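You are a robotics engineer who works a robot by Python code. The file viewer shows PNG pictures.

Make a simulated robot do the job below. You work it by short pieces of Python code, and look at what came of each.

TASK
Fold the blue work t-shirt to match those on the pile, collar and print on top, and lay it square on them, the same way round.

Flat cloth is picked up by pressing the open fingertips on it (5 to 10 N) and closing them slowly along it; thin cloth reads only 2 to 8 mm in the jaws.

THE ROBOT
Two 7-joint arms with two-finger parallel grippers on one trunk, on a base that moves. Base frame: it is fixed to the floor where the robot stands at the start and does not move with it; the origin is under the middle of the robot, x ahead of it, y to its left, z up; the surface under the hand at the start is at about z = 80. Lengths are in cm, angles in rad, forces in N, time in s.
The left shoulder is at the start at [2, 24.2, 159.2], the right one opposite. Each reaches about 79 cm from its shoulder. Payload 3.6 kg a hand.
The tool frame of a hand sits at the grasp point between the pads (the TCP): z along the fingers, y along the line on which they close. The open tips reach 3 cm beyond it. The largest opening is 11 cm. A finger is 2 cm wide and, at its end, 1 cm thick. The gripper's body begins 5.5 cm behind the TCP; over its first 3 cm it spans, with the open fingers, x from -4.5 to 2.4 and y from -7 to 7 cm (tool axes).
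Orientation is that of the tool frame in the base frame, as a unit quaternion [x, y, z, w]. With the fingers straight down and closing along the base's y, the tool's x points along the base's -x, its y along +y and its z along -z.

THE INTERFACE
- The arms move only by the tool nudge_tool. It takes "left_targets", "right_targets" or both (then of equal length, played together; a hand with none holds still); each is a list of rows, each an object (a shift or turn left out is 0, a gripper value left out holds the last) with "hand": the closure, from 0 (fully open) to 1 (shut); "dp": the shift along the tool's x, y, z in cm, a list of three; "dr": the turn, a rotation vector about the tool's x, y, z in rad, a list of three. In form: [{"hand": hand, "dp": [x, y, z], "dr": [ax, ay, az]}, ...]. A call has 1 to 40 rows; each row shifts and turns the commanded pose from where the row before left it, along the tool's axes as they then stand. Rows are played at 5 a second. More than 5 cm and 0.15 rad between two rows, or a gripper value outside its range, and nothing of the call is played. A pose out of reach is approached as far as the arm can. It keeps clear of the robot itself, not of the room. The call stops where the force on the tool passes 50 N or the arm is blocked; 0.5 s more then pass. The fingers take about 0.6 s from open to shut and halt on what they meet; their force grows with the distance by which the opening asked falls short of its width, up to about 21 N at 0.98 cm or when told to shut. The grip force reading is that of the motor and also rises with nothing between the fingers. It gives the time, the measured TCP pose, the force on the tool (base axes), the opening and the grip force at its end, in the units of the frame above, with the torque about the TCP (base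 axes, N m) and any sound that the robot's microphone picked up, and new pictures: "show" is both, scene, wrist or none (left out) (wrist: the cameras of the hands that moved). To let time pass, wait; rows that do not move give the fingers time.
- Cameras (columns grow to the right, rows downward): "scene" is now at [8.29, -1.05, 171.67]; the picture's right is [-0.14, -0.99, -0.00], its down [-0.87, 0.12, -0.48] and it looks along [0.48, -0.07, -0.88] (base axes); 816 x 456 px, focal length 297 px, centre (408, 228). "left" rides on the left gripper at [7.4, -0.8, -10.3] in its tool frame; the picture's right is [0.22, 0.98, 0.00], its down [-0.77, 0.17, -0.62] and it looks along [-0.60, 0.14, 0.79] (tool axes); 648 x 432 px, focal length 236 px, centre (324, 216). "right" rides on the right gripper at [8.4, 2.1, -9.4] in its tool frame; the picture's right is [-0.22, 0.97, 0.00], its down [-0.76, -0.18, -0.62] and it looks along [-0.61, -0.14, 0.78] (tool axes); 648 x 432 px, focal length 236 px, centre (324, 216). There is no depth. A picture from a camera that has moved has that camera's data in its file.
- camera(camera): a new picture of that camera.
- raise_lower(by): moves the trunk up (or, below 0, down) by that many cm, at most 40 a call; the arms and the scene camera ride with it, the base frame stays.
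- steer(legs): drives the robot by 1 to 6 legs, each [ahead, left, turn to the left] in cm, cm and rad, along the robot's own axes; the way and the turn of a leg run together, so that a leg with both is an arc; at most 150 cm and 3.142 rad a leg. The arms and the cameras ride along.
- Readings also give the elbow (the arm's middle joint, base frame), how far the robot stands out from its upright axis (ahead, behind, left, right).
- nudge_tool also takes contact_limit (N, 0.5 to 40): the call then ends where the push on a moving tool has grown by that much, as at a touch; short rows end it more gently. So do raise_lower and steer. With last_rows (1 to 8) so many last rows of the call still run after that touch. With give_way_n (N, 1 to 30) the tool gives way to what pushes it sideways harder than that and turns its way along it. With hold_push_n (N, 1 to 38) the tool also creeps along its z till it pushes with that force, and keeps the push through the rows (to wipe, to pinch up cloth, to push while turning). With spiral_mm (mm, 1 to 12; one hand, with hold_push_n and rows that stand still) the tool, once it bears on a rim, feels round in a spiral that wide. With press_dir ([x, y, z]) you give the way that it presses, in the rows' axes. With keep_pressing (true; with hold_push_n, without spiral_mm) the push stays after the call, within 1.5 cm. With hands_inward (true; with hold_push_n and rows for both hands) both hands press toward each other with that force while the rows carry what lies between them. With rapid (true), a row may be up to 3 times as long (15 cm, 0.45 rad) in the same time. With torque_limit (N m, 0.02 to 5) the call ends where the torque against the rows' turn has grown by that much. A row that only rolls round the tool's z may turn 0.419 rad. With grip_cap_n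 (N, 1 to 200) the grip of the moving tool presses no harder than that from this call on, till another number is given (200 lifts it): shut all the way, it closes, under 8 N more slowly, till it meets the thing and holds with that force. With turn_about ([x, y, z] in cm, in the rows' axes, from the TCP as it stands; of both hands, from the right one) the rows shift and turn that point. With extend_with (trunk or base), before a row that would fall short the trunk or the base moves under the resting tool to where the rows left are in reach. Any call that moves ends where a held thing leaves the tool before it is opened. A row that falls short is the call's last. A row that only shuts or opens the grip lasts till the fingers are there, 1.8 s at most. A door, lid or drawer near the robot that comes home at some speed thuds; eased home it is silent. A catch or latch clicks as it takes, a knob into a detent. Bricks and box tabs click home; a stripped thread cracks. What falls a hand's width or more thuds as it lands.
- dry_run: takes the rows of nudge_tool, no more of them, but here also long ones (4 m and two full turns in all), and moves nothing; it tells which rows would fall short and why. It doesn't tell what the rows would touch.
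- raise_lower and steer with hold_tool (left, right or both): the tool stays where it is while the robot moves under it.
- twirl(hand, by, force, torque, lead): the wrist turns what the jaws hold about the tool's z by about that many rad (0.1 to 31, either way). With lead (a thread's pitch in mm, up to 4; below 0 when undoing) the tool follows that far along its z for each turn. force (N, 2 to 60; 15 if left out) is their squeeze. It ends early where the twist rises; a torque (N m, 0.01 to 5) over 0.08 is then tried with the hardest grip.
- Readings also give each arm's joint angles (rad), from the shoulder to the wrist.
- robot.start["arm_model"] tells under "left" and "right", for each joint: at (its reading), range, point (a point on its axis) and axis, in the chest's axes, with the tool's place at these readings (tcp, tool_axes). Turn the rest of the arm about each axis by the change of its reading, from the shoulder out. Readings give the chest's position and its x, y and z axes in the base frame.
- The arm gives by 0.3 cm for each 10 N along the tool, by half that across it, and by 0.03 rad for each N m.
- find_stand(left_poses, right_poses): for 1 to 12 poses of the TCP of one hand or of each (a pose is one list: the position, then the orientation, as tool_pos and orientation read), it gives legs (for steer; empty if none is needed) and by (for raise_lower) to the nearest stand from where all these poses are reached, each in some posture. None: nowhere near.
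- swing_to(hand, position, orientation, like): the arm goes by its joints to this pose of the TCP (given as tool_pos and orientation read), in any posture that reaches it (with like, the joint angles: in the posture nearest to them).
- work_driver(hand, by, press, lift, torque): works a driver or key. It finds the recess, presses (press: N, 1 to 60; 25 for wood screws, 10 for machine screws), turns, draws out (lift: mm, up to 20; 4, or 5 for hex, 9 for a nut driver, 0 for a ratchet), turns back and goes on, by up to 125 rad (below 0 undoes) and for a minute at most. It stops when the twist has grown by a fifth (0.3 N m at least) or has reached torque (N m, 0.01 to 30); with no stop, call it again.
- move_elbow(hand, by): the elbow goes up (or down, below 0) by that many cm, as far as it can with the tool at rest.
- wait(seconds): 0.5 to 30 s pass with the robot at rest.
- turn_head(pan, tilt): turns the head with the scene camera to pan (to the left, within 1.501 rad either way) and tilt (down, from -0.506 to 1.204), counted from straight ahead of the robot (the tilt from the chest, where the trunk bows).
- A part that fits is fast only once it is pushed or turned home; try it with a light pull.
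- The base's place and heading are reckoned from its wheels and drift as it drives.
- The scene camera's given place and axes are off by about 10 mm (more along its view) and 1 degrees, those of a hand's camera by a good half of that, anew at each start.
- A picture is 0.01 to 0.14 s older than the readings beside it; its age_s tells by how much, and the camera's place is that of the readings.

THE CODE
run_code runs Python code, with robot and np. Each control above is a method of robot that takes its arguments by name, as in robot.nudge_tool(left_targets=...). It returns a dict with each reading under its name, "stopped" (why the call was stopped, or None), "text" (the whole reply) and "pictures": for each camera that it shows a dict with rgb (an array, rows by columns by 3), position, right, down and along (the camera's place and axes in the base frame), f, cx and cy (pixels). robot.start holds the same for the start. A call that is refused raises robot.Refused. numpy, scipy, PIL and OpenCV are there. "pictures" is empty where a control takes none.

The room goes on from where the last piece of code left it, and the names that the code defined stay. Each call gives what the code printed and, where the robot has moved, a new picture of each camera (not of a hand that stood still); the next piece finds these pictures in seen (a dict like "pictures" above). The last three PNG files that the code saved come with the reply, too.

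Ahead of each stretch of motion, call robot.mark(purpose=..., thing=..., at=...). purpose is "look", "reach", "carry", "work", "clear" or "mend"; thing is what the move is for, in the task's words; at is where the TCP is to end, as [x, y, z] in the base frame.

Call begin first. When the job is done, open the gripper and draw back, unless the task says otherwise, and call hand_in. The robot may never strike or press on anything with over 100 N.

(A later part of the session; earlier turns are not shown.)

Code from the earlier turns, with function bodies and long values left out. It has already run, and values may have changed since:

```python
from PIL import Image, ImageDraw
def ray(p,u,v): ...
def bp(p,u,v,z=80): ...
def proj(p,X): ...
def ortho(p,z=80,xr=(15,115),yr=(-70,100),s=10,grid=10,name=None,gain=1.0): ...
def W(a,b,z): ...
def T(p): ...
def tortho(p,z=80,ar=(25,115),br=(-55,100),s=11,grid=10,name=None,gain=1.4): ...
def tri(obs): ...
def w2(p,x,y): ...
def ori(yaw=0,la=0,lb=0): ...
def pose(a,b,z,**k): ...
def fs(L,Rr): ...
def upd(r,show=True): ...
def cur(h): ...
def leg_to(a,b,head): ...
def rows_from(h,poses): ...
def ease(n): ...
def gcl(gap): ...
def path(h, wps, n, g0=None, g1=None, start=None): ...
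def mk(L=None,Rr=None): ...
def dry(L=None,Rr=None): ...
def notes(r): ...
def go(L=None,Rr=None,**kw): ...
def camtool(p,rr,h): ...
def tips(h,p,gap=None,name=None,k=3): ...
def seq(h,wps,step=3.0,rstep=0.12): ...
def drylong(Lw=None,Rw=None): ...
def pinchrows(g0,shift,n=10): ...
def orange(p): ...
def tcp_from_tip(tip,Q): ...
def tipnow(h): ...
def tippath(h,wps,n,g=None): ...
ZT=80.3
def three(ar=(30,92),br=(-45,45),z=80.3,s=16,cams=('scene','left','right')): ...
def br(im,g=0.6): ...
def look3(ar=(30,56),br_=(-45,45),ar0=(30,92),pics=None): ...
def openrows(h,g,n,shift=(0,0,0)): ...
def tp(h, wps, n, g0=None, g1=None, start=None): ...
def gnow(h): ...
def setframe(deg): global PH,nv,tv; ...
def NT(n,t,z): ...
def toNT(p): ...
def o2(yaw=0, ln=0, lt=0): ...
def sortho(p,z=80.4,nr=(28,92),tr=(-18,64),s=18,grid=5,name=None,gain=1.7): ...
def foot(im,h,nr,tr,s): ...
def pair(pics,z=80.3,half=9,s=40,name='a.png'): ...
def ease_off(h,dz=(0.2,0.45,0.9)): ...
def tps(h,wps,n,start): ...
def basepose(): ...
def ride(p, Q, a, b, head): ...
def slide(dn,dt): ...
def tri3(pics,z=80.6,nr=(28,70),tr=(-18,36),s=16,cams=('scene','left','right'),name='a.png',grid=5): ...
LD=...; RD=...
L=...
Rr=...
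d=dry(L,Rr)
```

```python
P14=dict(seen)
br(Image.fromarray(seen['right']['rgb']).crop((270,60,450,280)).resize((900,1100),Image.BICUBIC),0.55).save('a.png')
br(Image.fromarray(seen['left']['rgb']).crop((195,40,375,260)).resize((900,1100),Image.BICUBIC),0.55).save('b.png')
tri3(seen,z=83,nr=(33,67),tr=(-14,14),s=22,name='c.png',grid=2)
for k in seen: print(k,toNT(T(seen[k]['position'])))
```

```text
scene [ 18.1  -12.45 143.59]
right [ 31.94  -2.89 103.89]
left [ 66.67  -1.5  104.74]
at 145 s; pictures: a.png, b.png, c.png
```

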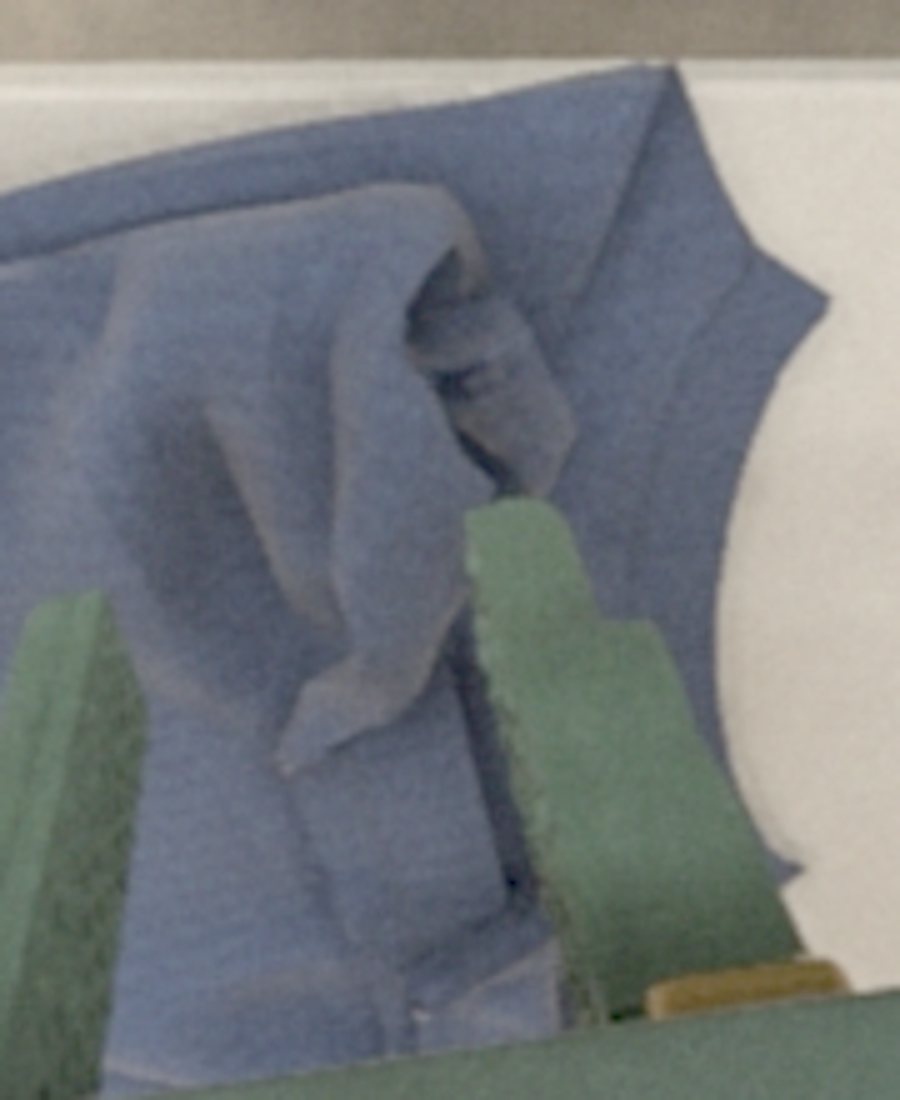

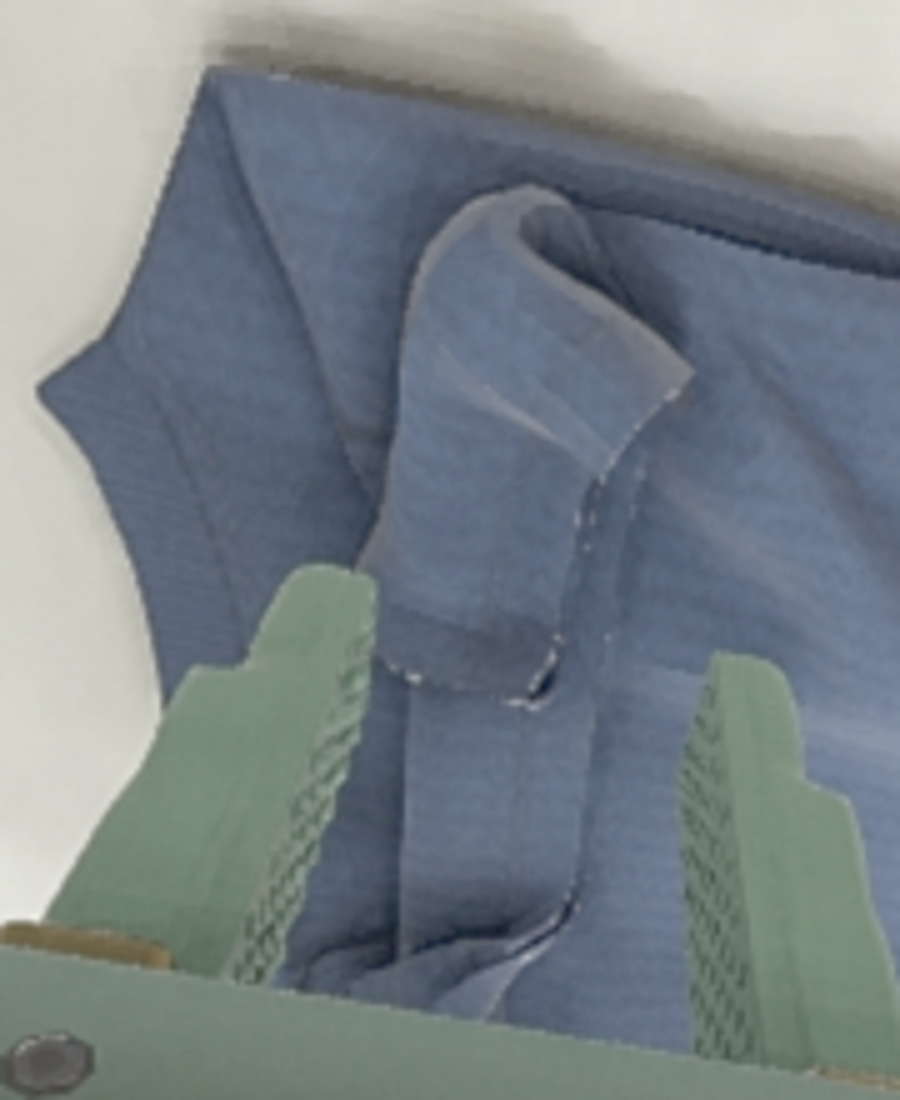

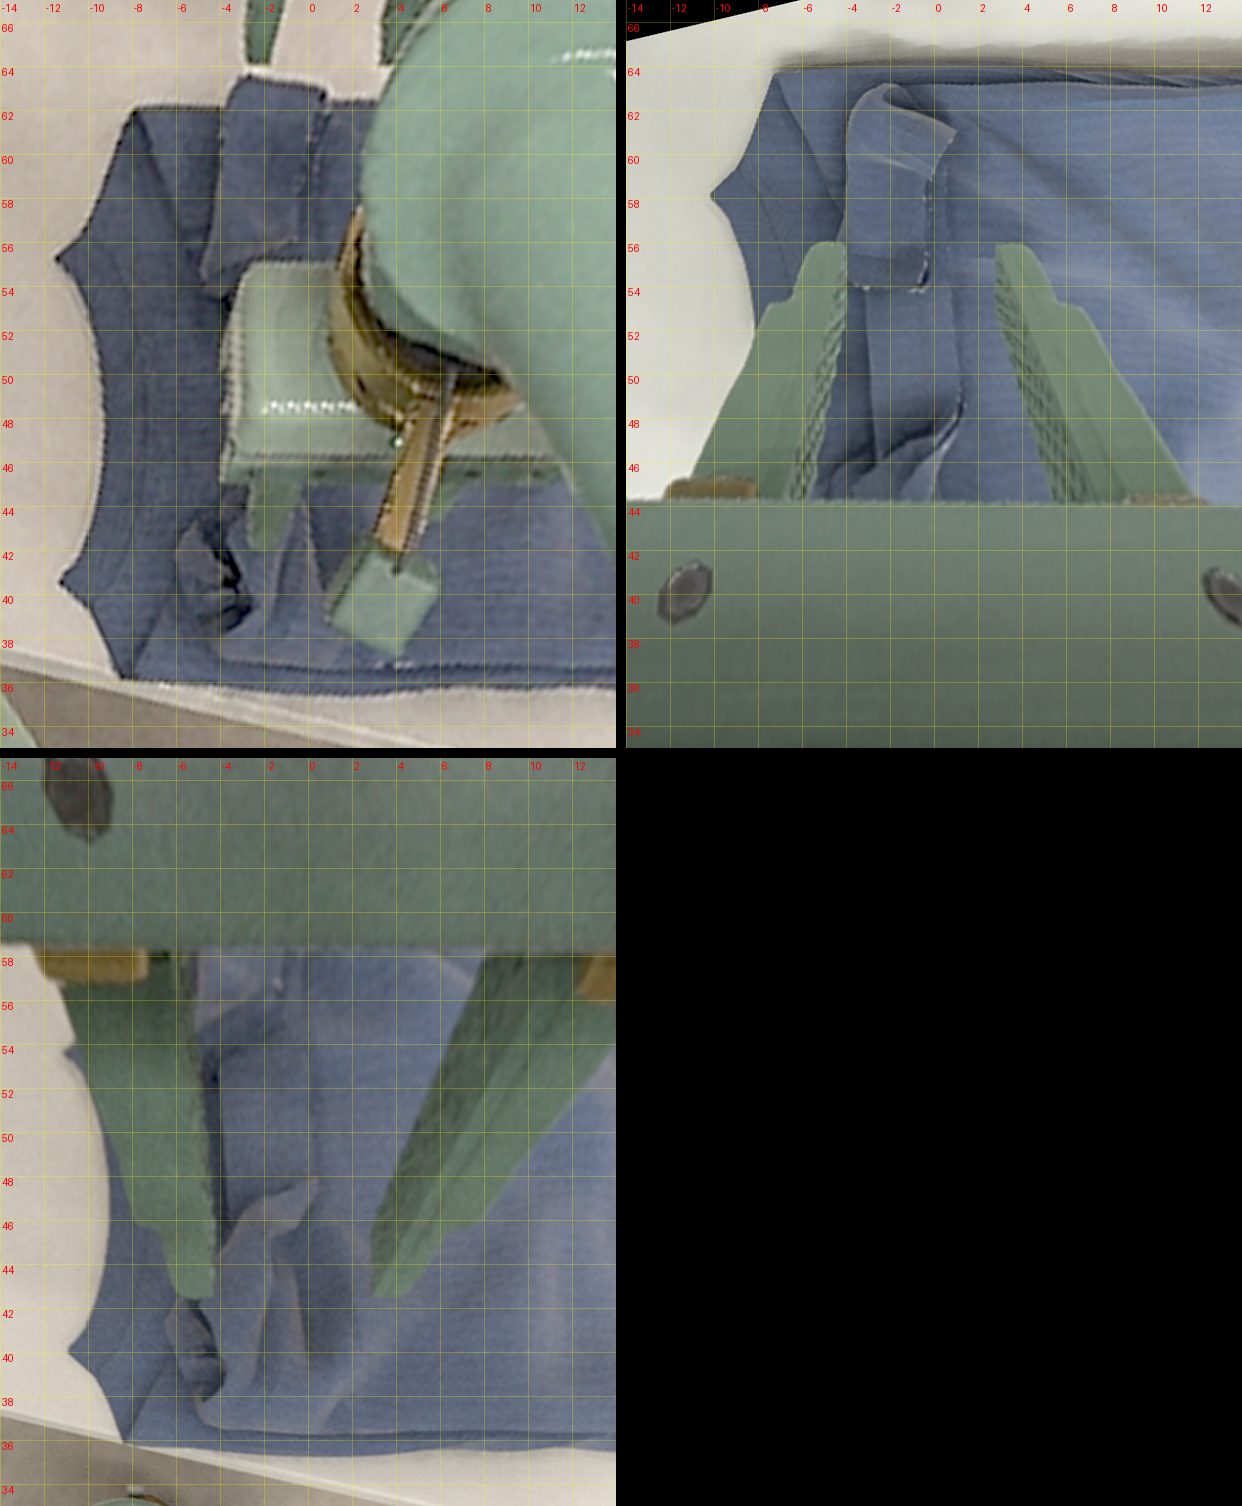

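```python
QL=o2(180,0,-12);QR=o2(0,0,-12)
L=tp('left',[(NT(58,4,86),o2(180,0,-8)),(NT(57.7,4,83.1),QL)],7,gnow('left'),gcl(0.8))
Rr=tp('right',[(NT(43,4.5,86),o2(0,0,-8)),(NT(43.3,4.5,83.1),QR)],7,gnow('right'),gcl(0.8))
L+=tp('left',[(NT(57.7,0,82.9),QL),(NT(57.7,-9,82.5),QL),(NT(57.7,-10,84.5),QL),(NT(58.5,-4,90),o2(180,0,-5))],17,start=L[-1][:2])
Rr+=tp('right',[(NT(43.3,0,82.9),QR),(NT(43.3,-9,82.5),QR),(NT(43.3,-10,84.5),QR),(NT(41.5,-4,90),o2(0,0,-5))],17,start=Rr[-1][:2])
d=dry(L,Rr)
if 'every row' in d['text']:
    robot.mark(purpose='mend',thing='blue work t-shirt: stroke the hem flat',at=list(L[-1][0]))
    r=go(L,Rr,show='both'); tri3(r['pictures'],z=81.5)
```

```text
every row is in reach
stopped None t 150.8 base [14.37, 21.7, -1.064] T [ 8.2 24.7] chest [15.39, 19.61, 131.22] out [47.0, 31.0, 50.0, 30.0]
  left abz [56.47 15.71 92.98] zaxis [-0.02  0.09 -1.  ] F [-0.8  3.9  1.1] gap 0.81 grip 0.1 elbow [ 50.  42. 109.] q [ 0.47  0.66 -0.58  1.79  1.65 -2.35 -0.66]
  right abz [39.81 12.31 93.04] zaxis [-0.02  0.09 -1.  ] F [-0.1 -0.  -0.1] gap 0.7 grip 0.1 elbow [ 17.  -7. 114.] q [ 1.   -0.19 -1.54  1.35  1.61 -1.86  1.11]
  >> left joints allow a turn about the tool's z of: [2.269, -3.665]
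  >> right joints allow a turn about the tool's z of: [1.92, -4.014]
at 151 s; pictures: scene, right, left, a.png
```

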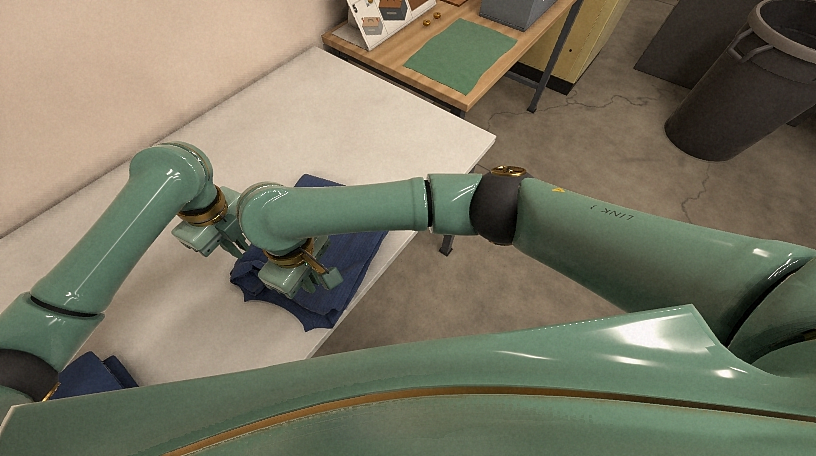

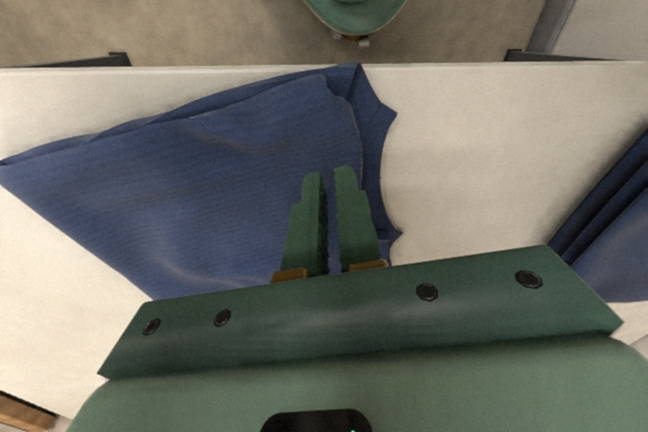

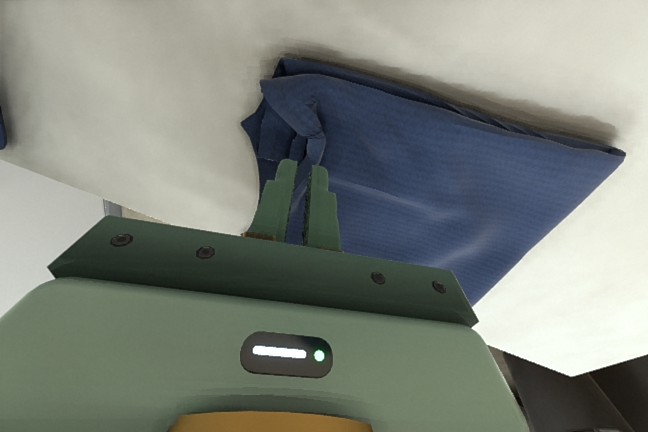

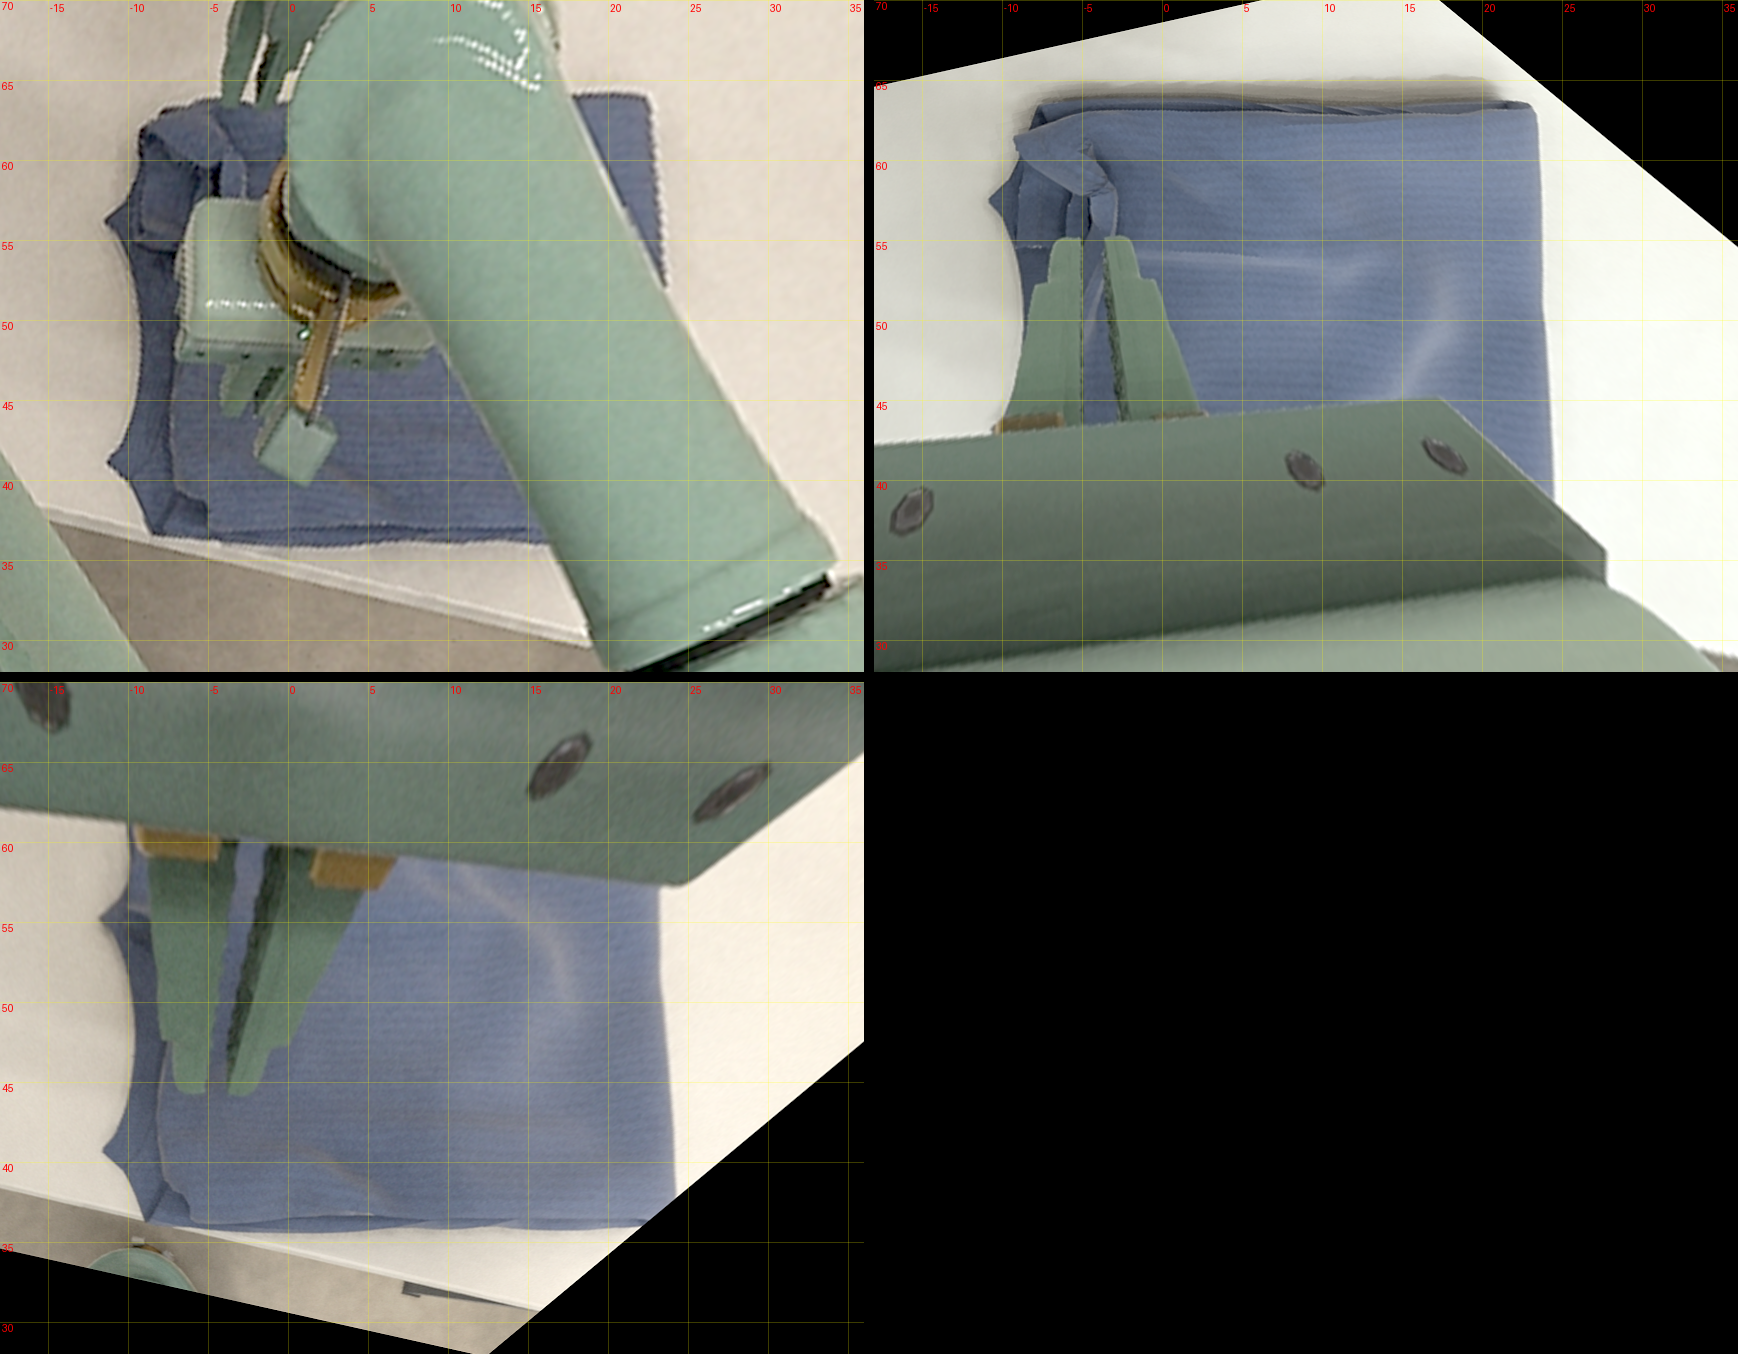

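```python
P15=dict(seen)
br(Image.fromarray(seen['left']['rgb']).crop((220,40,400,240)).resize((990,1100),Image.BICUBIC),0.55).save('a.png')
tri3(seen,z=82.5,nr=(46,67),tr=(-14,6),s=36,name='b.png',grid=2,cams=('scene','left'))
for k in seen: print(k,toNT(T(seen[k]['position'])))
```

```text
scene [ 18.11 -12.49 143.65]
right [ 33.62  -4.76 102.65]
left [ 65.97  -3.01 103.42]
at 151 s; pictures: a.png, b.png
```

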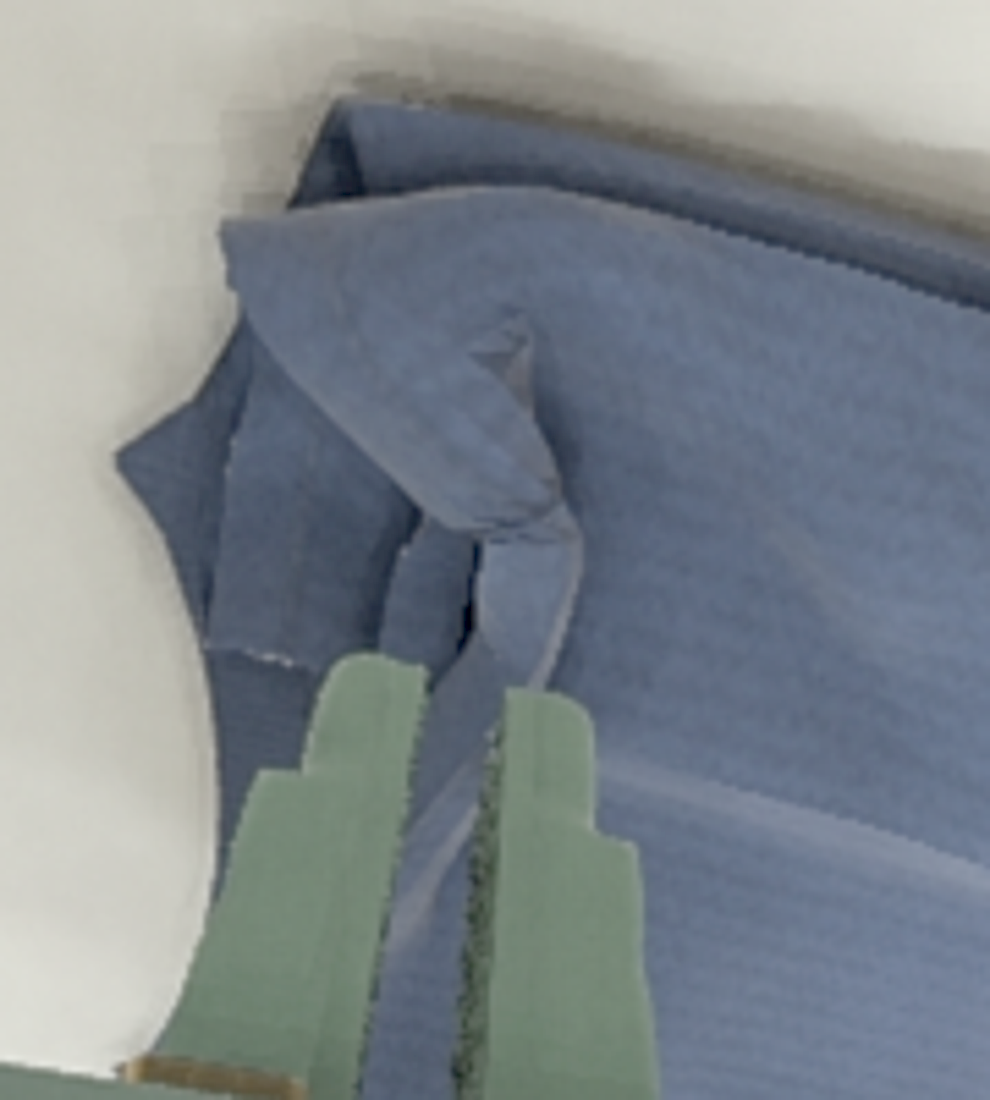

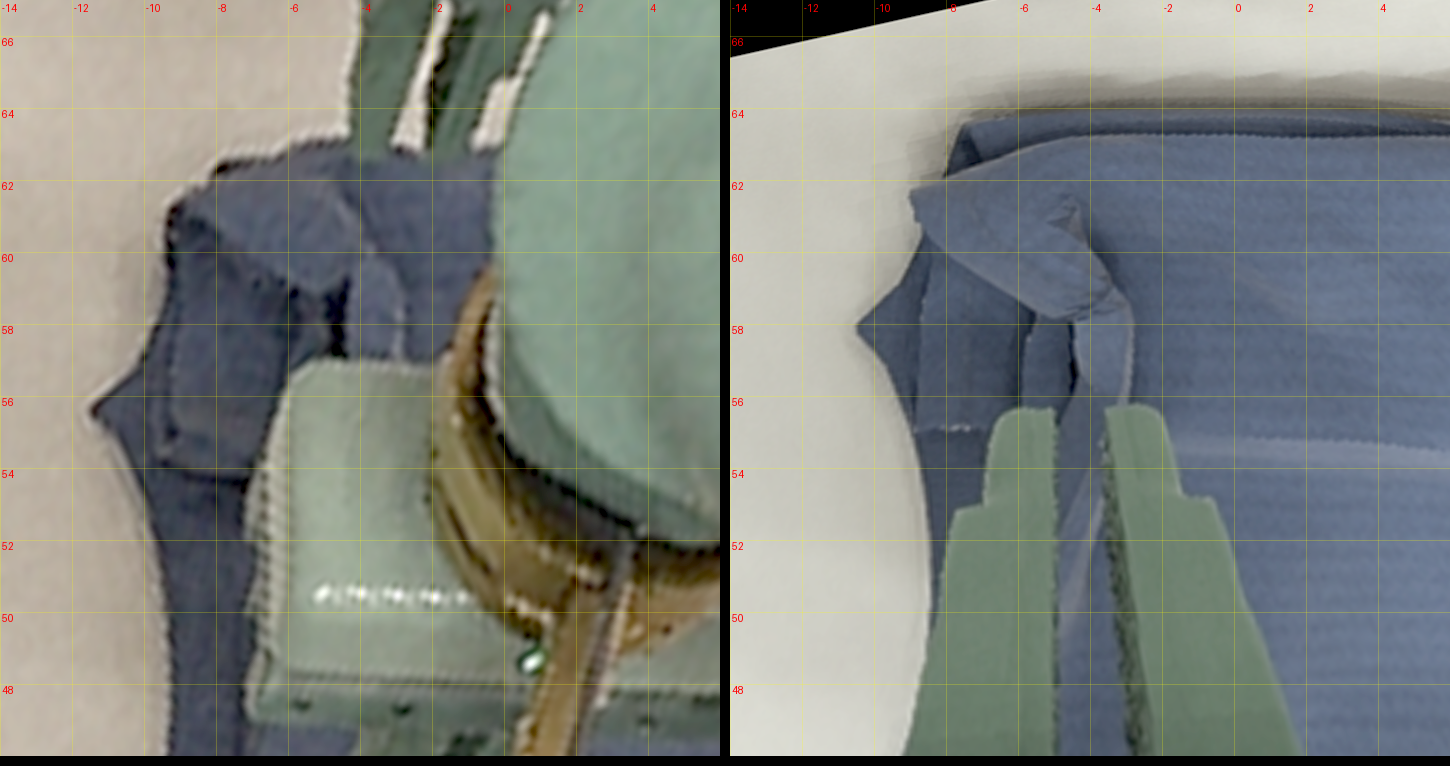

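```python
QL=o2(180,0,-15)
L=tp('left',[(NT(57.7,0.5,85),QL),(NT(57.4,0.3,82.2),QL)],6)
L+=tp('left',[(NT(57.4,-2,81.95),QL),(NT(57.4,-9.3,81.7),QL),(NT(57.4,-10.2,84),QL),(NT(58.5,-3,90),o2(180,0,-5))],15,start=L[-1][:2])
d=dry(L)
if 'every row' in d['text']:
    r=go(L,None,show='both'); tri3(r['pictures'],z=81.5,cams=('scene','left'))
    br(Image.fromarray(r['pictures']['left']['rgb']).crop((200,40,380,240)).resize((990,1100),Image.BICUBIC),0.55).save('b.png')
```

```text
every row is in reach
stopped None t 155.9 base [14.37, 21.7, -1.064] T [ 8.2 24.7] chest [15.37, 19.58, 131.18] out [48.0, 31.0, 50.0, 30.0]
  left abz [56.72 14.86 93.02] zaxis [-0.02  0.09 -1.  ] F [-0.7  3.7  0.8] gap 0.81 grip 0.1 elbow [ 50.  41. 109.] q [ 0.51  0.66 -0.61  1.76  1.66 -2.32 -0.67]
  right abz [39.8  12.3  93.03] zaxis [-0.02  0.09 -1.  ] F [-0.2 -0.4  0. ] gap 0.7 grip 0.0 elbow [ 17.  -7. 114.] q [ 1.01 -0.19 -1.54  1.35  1.61 -1.86  1.11]
  >> left joints allow a turn about the tool's z of: [2.269, -3.665]
at 156 s; pictures: scene, left, a.png, b.png
```

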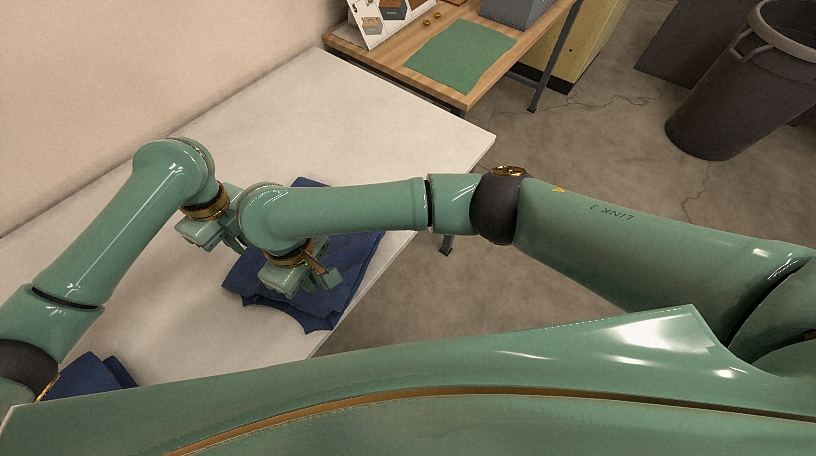

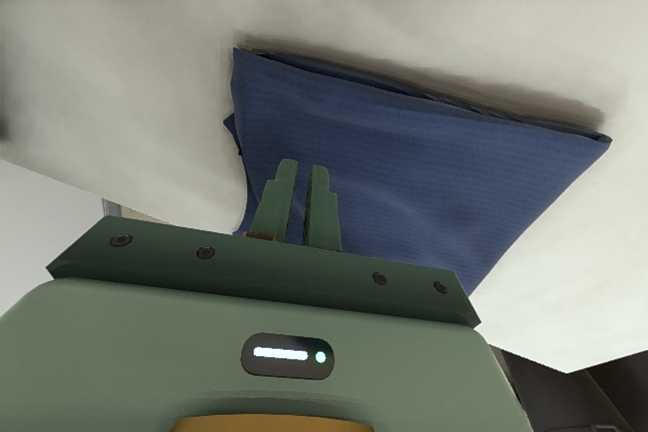

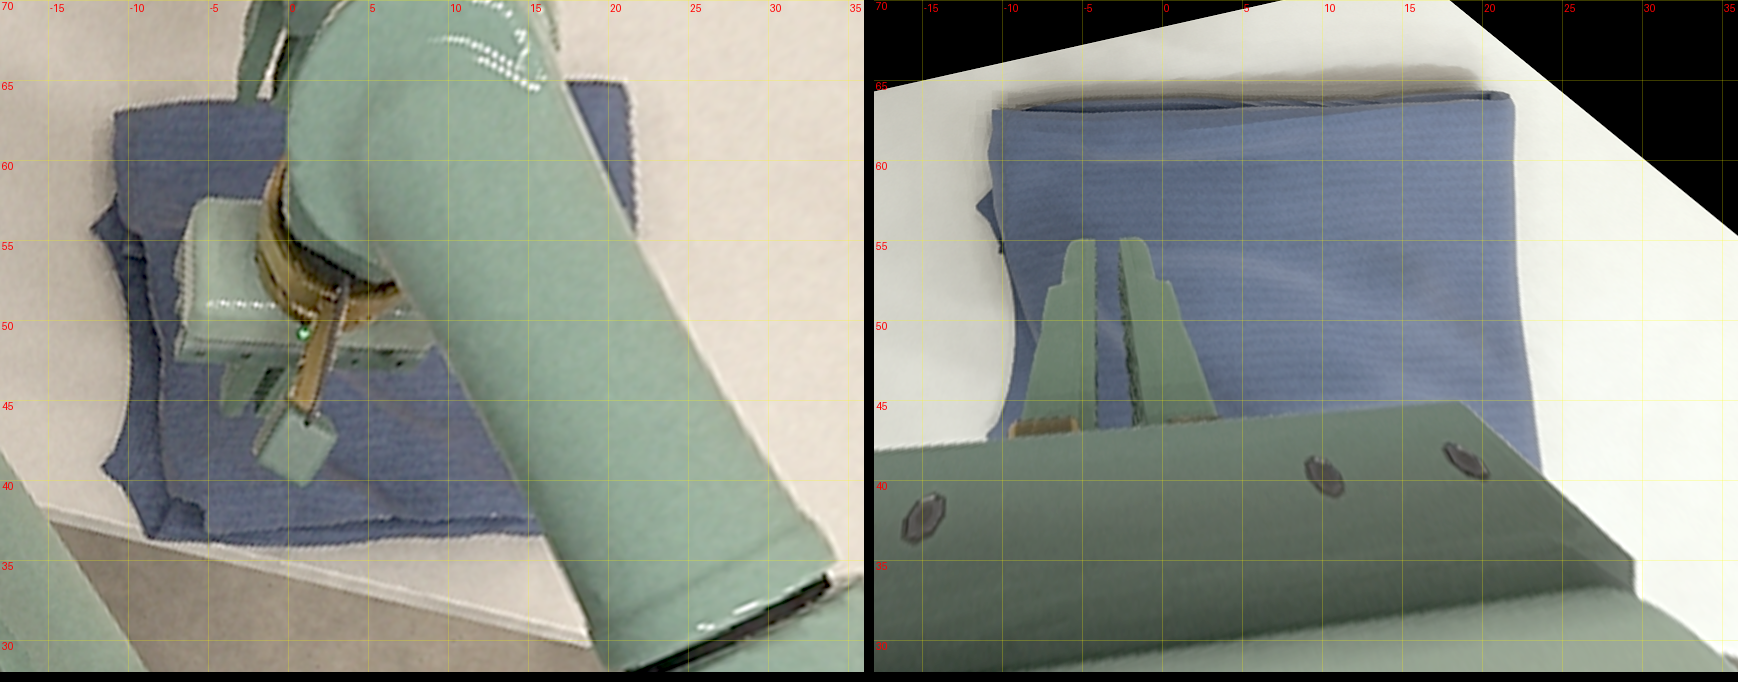

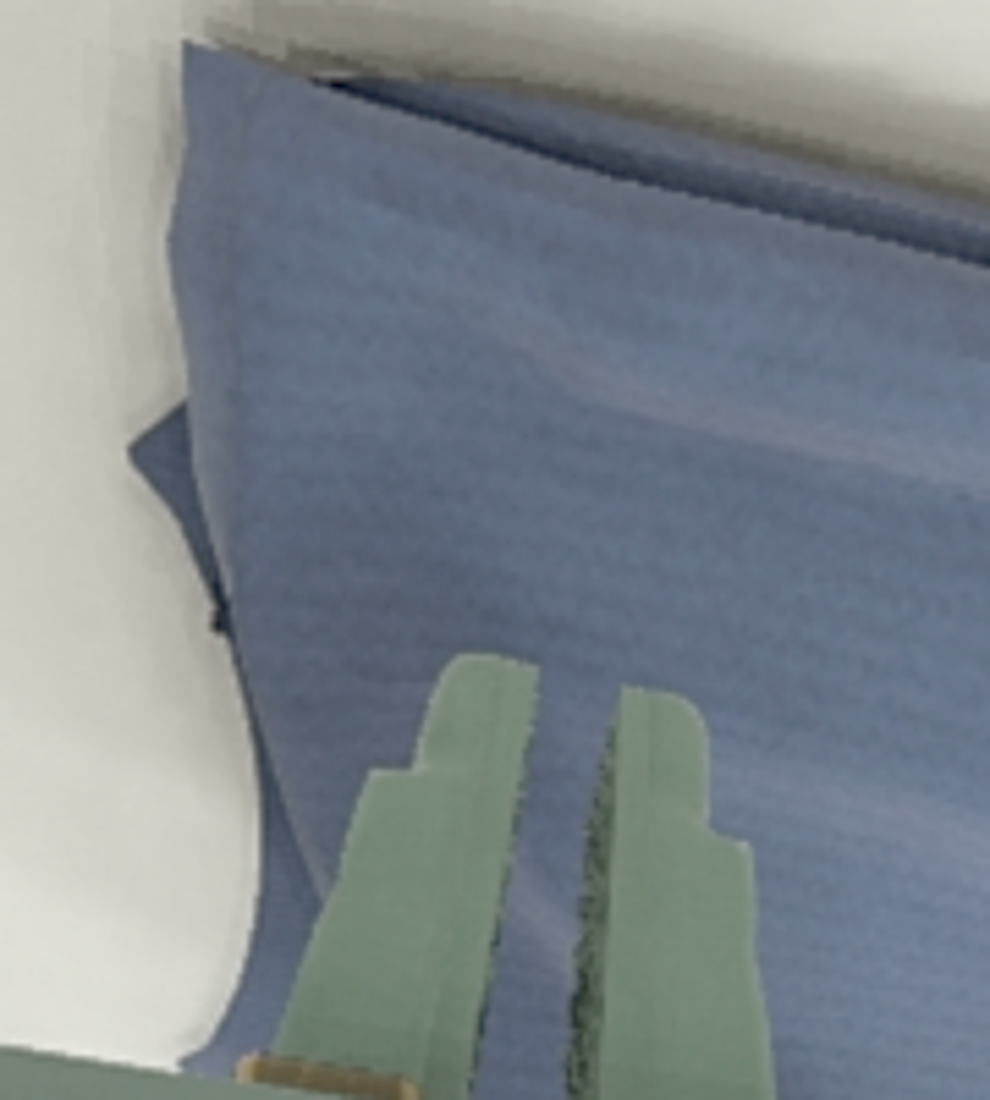

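```python
robot.mark(purpose='reach',thing='blue work t-shirt (fold edge)',at=list(W(*NT(60,20.5,88))))
r=upd(robot.steer(legs=[slide(1.0,15)]));notes(r)
G=gcl(5.0)
L=tp('left',[(NT(60,20.3,86.5),o2(181.7,0,-5))],8,gnow('left'),G)
Rr=tp('right',[(NT(41.2,21.8,86.5),o2(1.7,0,-5))],8,gnow('right'),G)
d=dry(L,Rr)
if 'every row' in d['text']:
    r=go(L,Rr,show='both'); P16=r['pictures']; tri3(P16,z=81.2); pair(P16,z=81.2,half=10,s=36,name='b.png')
```

```text
stopped None t 157.8 base [14.34, 6.34, -1.066] T [12.2  9.9] chest [15.6, 4.33, 131.18] out [48.0, 32.0, 50.0, 30.0]
  left abz [60.86  0.14 92.94] zaxis [-0.03  0.09 -1.  ] F [-0.3  3.4  0.9] gap 0.81 grip 0.0 elbow [ 55.  27. 109.] q [ 0.51  0.66 -0.61  1.76  1.66 -2.32 -0.67]
  right abz [43.95 -2.43 92.97] zaxis [-0.02  0.09 -1.  ] F [ 0.1 -1.  -0.1] gap 0.7 grip 0.1 elbow [ 21. -21. 114.] q [ 1.01 -0.19 -1.54  1.35  1.61 -1.86  1.11]
every row is in reach
stopped None t 160.0 base [14.34, 6.37, -1.066] T [12.2  9.9] chest [15.6, 4.55, 131.18] out [55.0, 32.0, 43.0, 30.0]
  left abz [62.93 -7.57 89.57] zaxis [-0.02  0.09 -1.  ] F [-0.5  3.9  1.4] gap 5.0 grip 0.1 elbow [ 53.  18. 108.] q [ 0.67  0.41 -0.66  1.35  1.41 -2.17 -0.86]
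  right abz [ 44.85 -12.9   89.53] zaxis [-0.02  0.08 -1.  ] F [-0.3 -0.3 -0.2] gap 5.0 grip 0.1 elbow [ 19. -25. 113.] q [ 1.   -0.04 -1.46  1.22  1.56 -1.75  0.76]
  >> left joints allow a turn about the tool's z of: [2.094, -4.538]
  >> right joints allow a turn about the tool's z of: [2.269, -3.665]
at 160 s; pictures: scene, right, left, a.png, b.png
```

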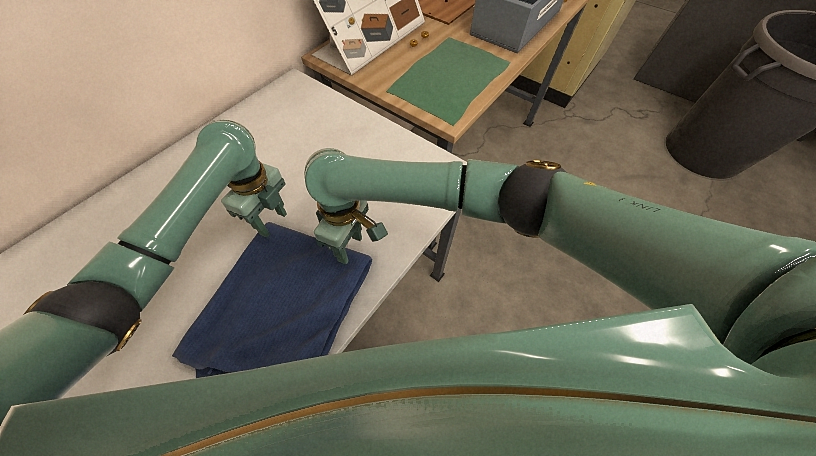

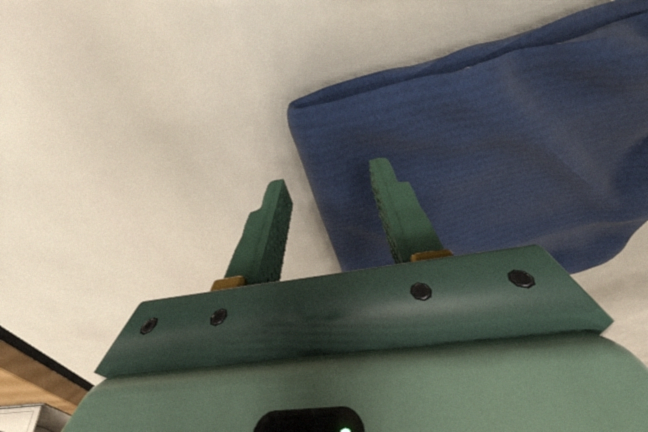

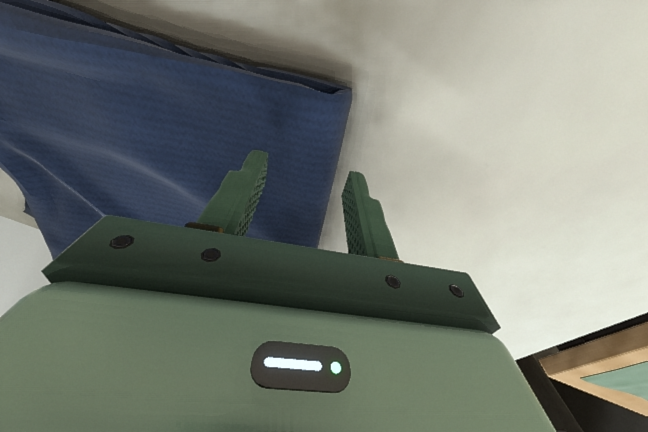

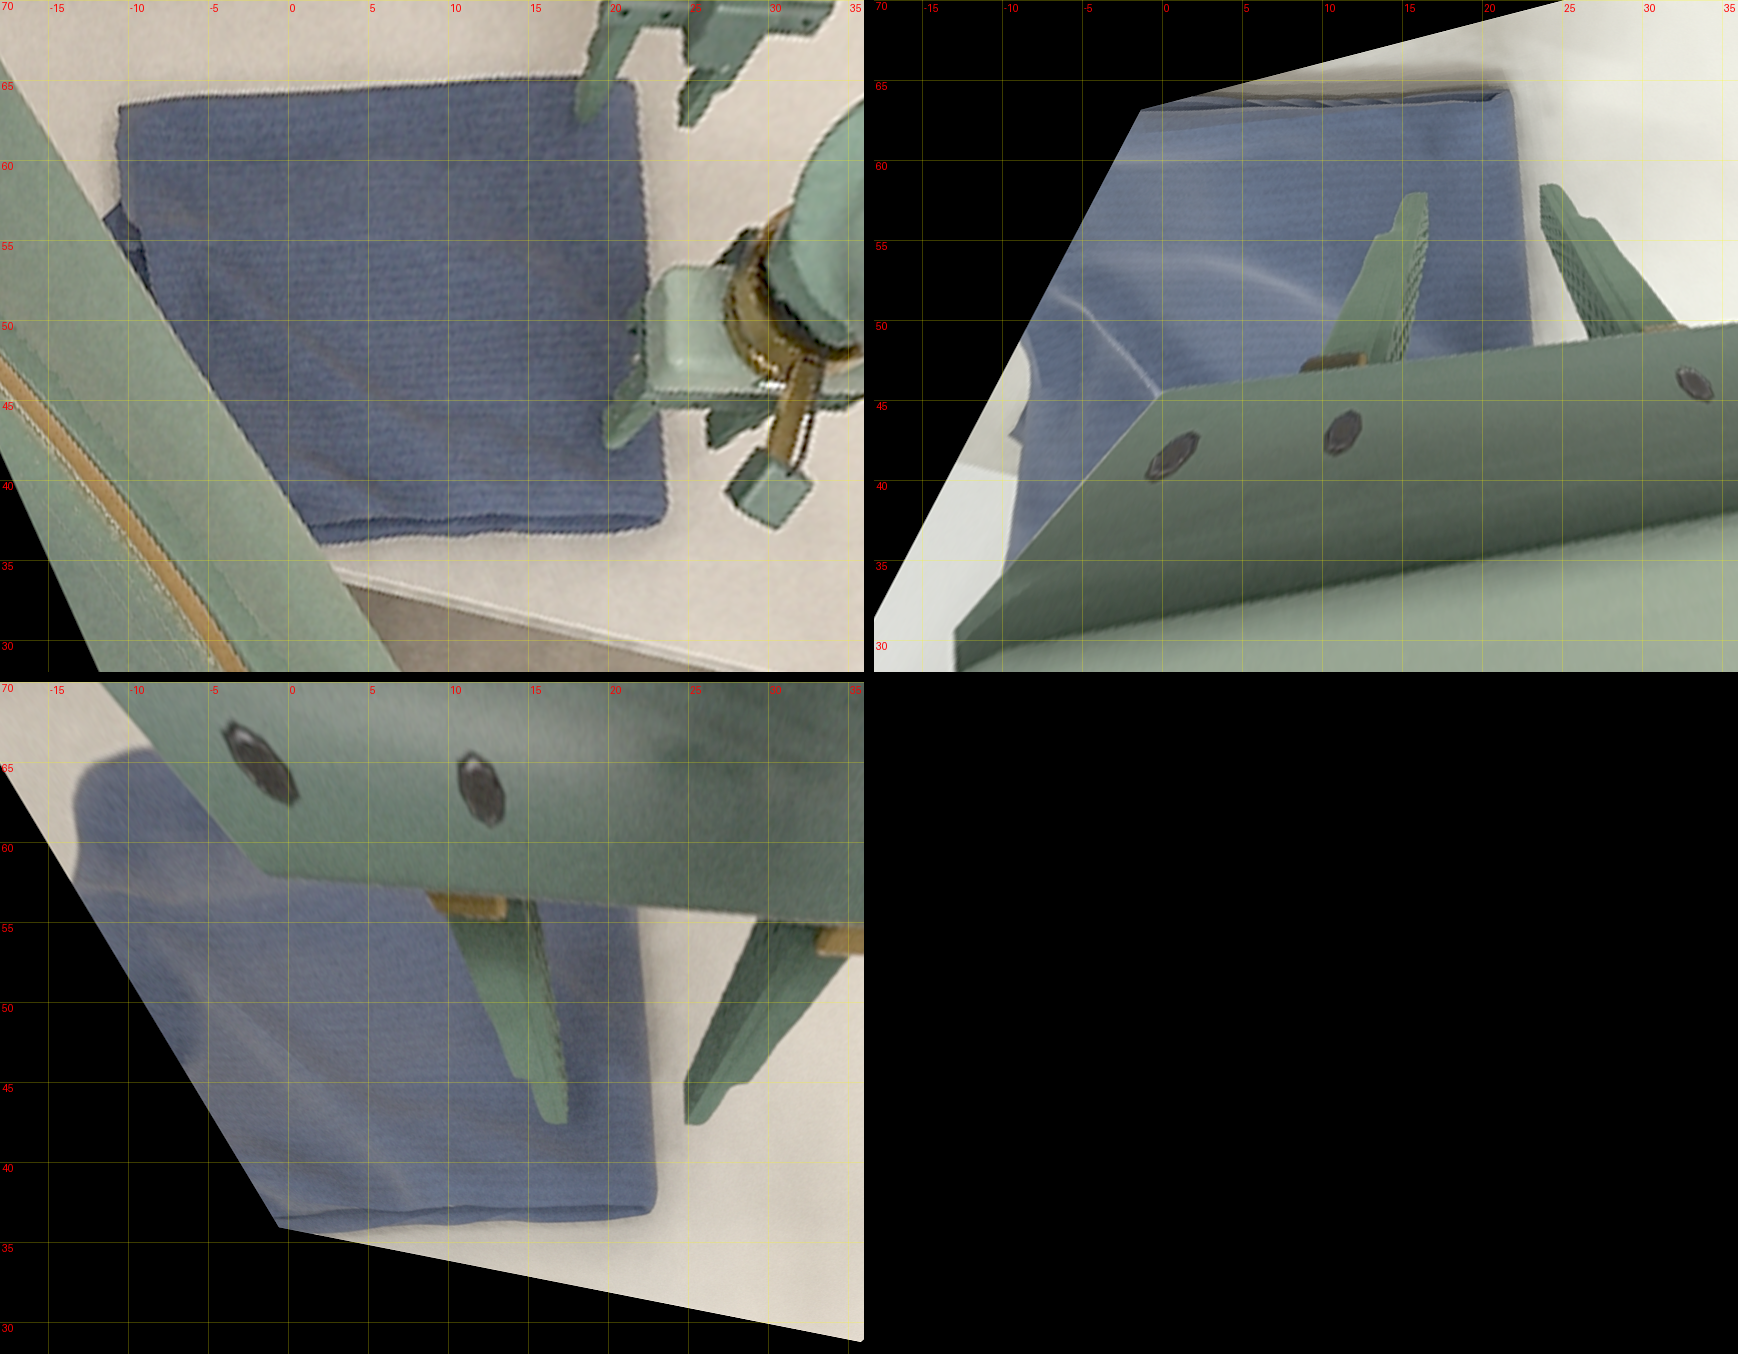

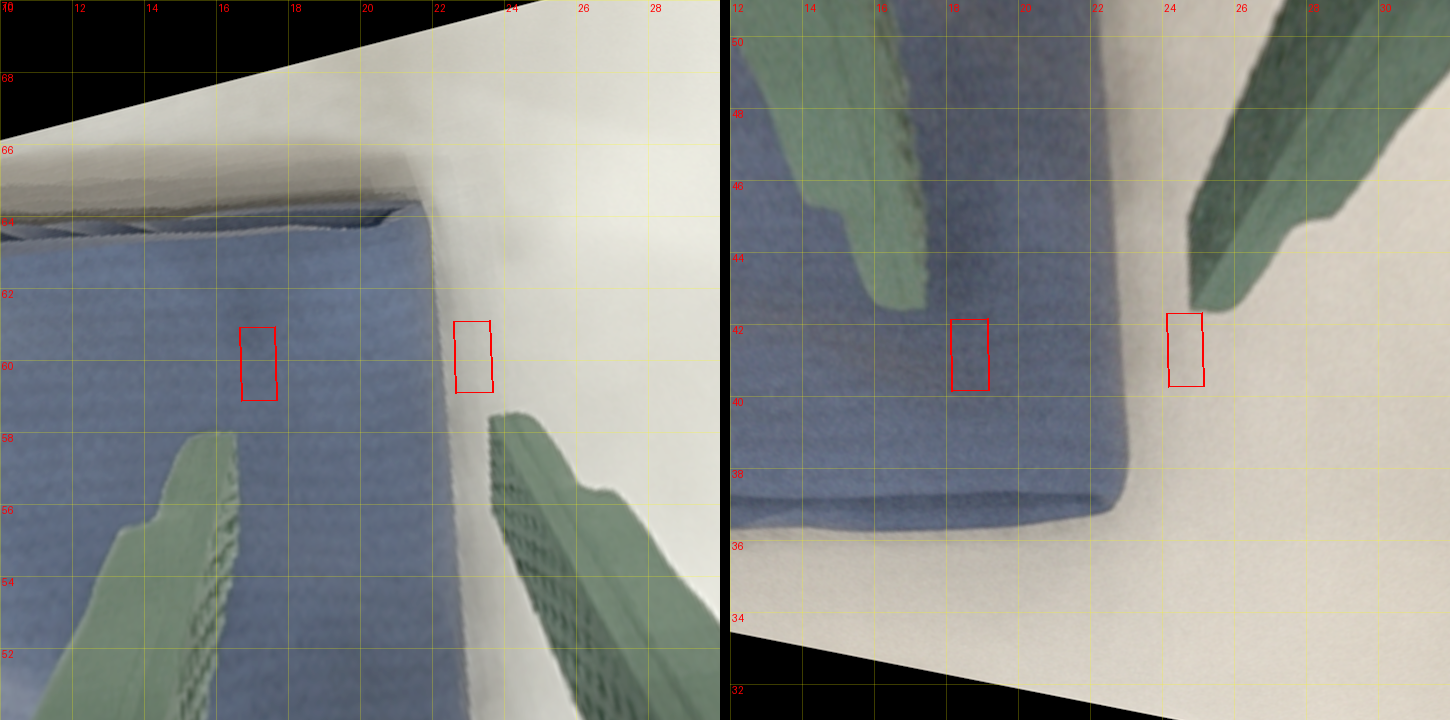

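```python
QL=o2(183,0,-5);QR=o2(3,0,-5)
r=go(tp('left',[(NT(60.3,20.8,81.7),QL)],6),tp('right',[(NT(40.6,22.0,81.7),QR)],6))
def nosepinch(h,yaw,sg,g0=5.0,n=10,gend=1.2):
    # sg: side of the inner finger along the tool's y
    p,R=cur(h); piv=p+R.apply([0,sg*g0/2,3]); out=[(p,R,None)]*7
    for i in range(n):
        f=(i+1)/n; g=g0*(1-f); Q=o2(yaw,0,-5-7*min(1,(g0-g)/(g0-gend)))
        out.append((piv-Q.apply([0,sg*max(g,gend)/2,3]),Q,gcl(g)))
    return out+[out[-1]]*2
robot.mark(purpose='work',thing='blue work t-shirt: pinch the fold edge',at=list(W(*NT(60.3,19,84))))
r=go(nosepinch('left',183,-1),nosepinch('right',3,1),hold_push_n=7)
for h in('left','right'): print(h,toNT(tipnow(h)))
```

```text
stopped None t 161.7 base [14.34, 6.37, -1.066] T [12.2  9.9] chest [15.59, 4.55, 131.18] out [56.0, 32.0, 41.0, 30.0]
  left abz [63.39 -8.12 84.72] zaxis [-0.01  0.08 -1.  ] F [-0.3  3.9  1.4] gap 5.0 grip 0.5 elbow [ 52.  17. 108.] q [ 0.67  0.35 -0.69  1.17  1.24 -1.94 -1.03]
  right abz [ 44.29 -13.32  84.66] zaxis [-0.02  0.09 -1.  ] F [-0.4 -0.2  0. ] gap 5.0 grip 0.1 elbow [ 18. -23. 111.] q [ 0.93 -0.07 -1.48  1.08  1.45 -1.62  0.58]
  >> left joints allow a turn about the tool's z of: [1.92, -4.712]
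  >> right joints allow a turn about the tool's z of: [2.443, -3.491]
stopped None t 165.7 base [14.34, 6.37, -1.066] T [12.2  9.9] chest [15.5, 4.6, 131.18] out [56.0, 32.0, 40.0, 30.0]
  left abz [62.89 -6.62 83.84] zaxis [-0.05  0.2  -0.98] F [-1.8  1.9  7.5] gap 0.84 grip 16.1 elbow [ 52.  15. 108.] q [ 0.7   0.32 -0.71  1.07  1.28 -2.04 -1.  ]
  right abz [ 43.92 -11.77  83.83] zaxis [-0.04  0.21 -0.98] F [ 0.5 -0.8  7.4] gap 0.89 grip 21.1 elbow [ 18. -23. 111.] q [ 0.89 -0.08 -1.43  1.02  1.52 -1.58  0.48]
  >> left joints allow a turn about the tool's z of: [1.92, -4.712]
  >> right joints allow a turn about the tool's z of: [2.443, -3.491]
left [60.14 18.89 80.9 ]
right [40.55 19.96 80.9 ]
at 166 s; pictures: scene, right, left
```

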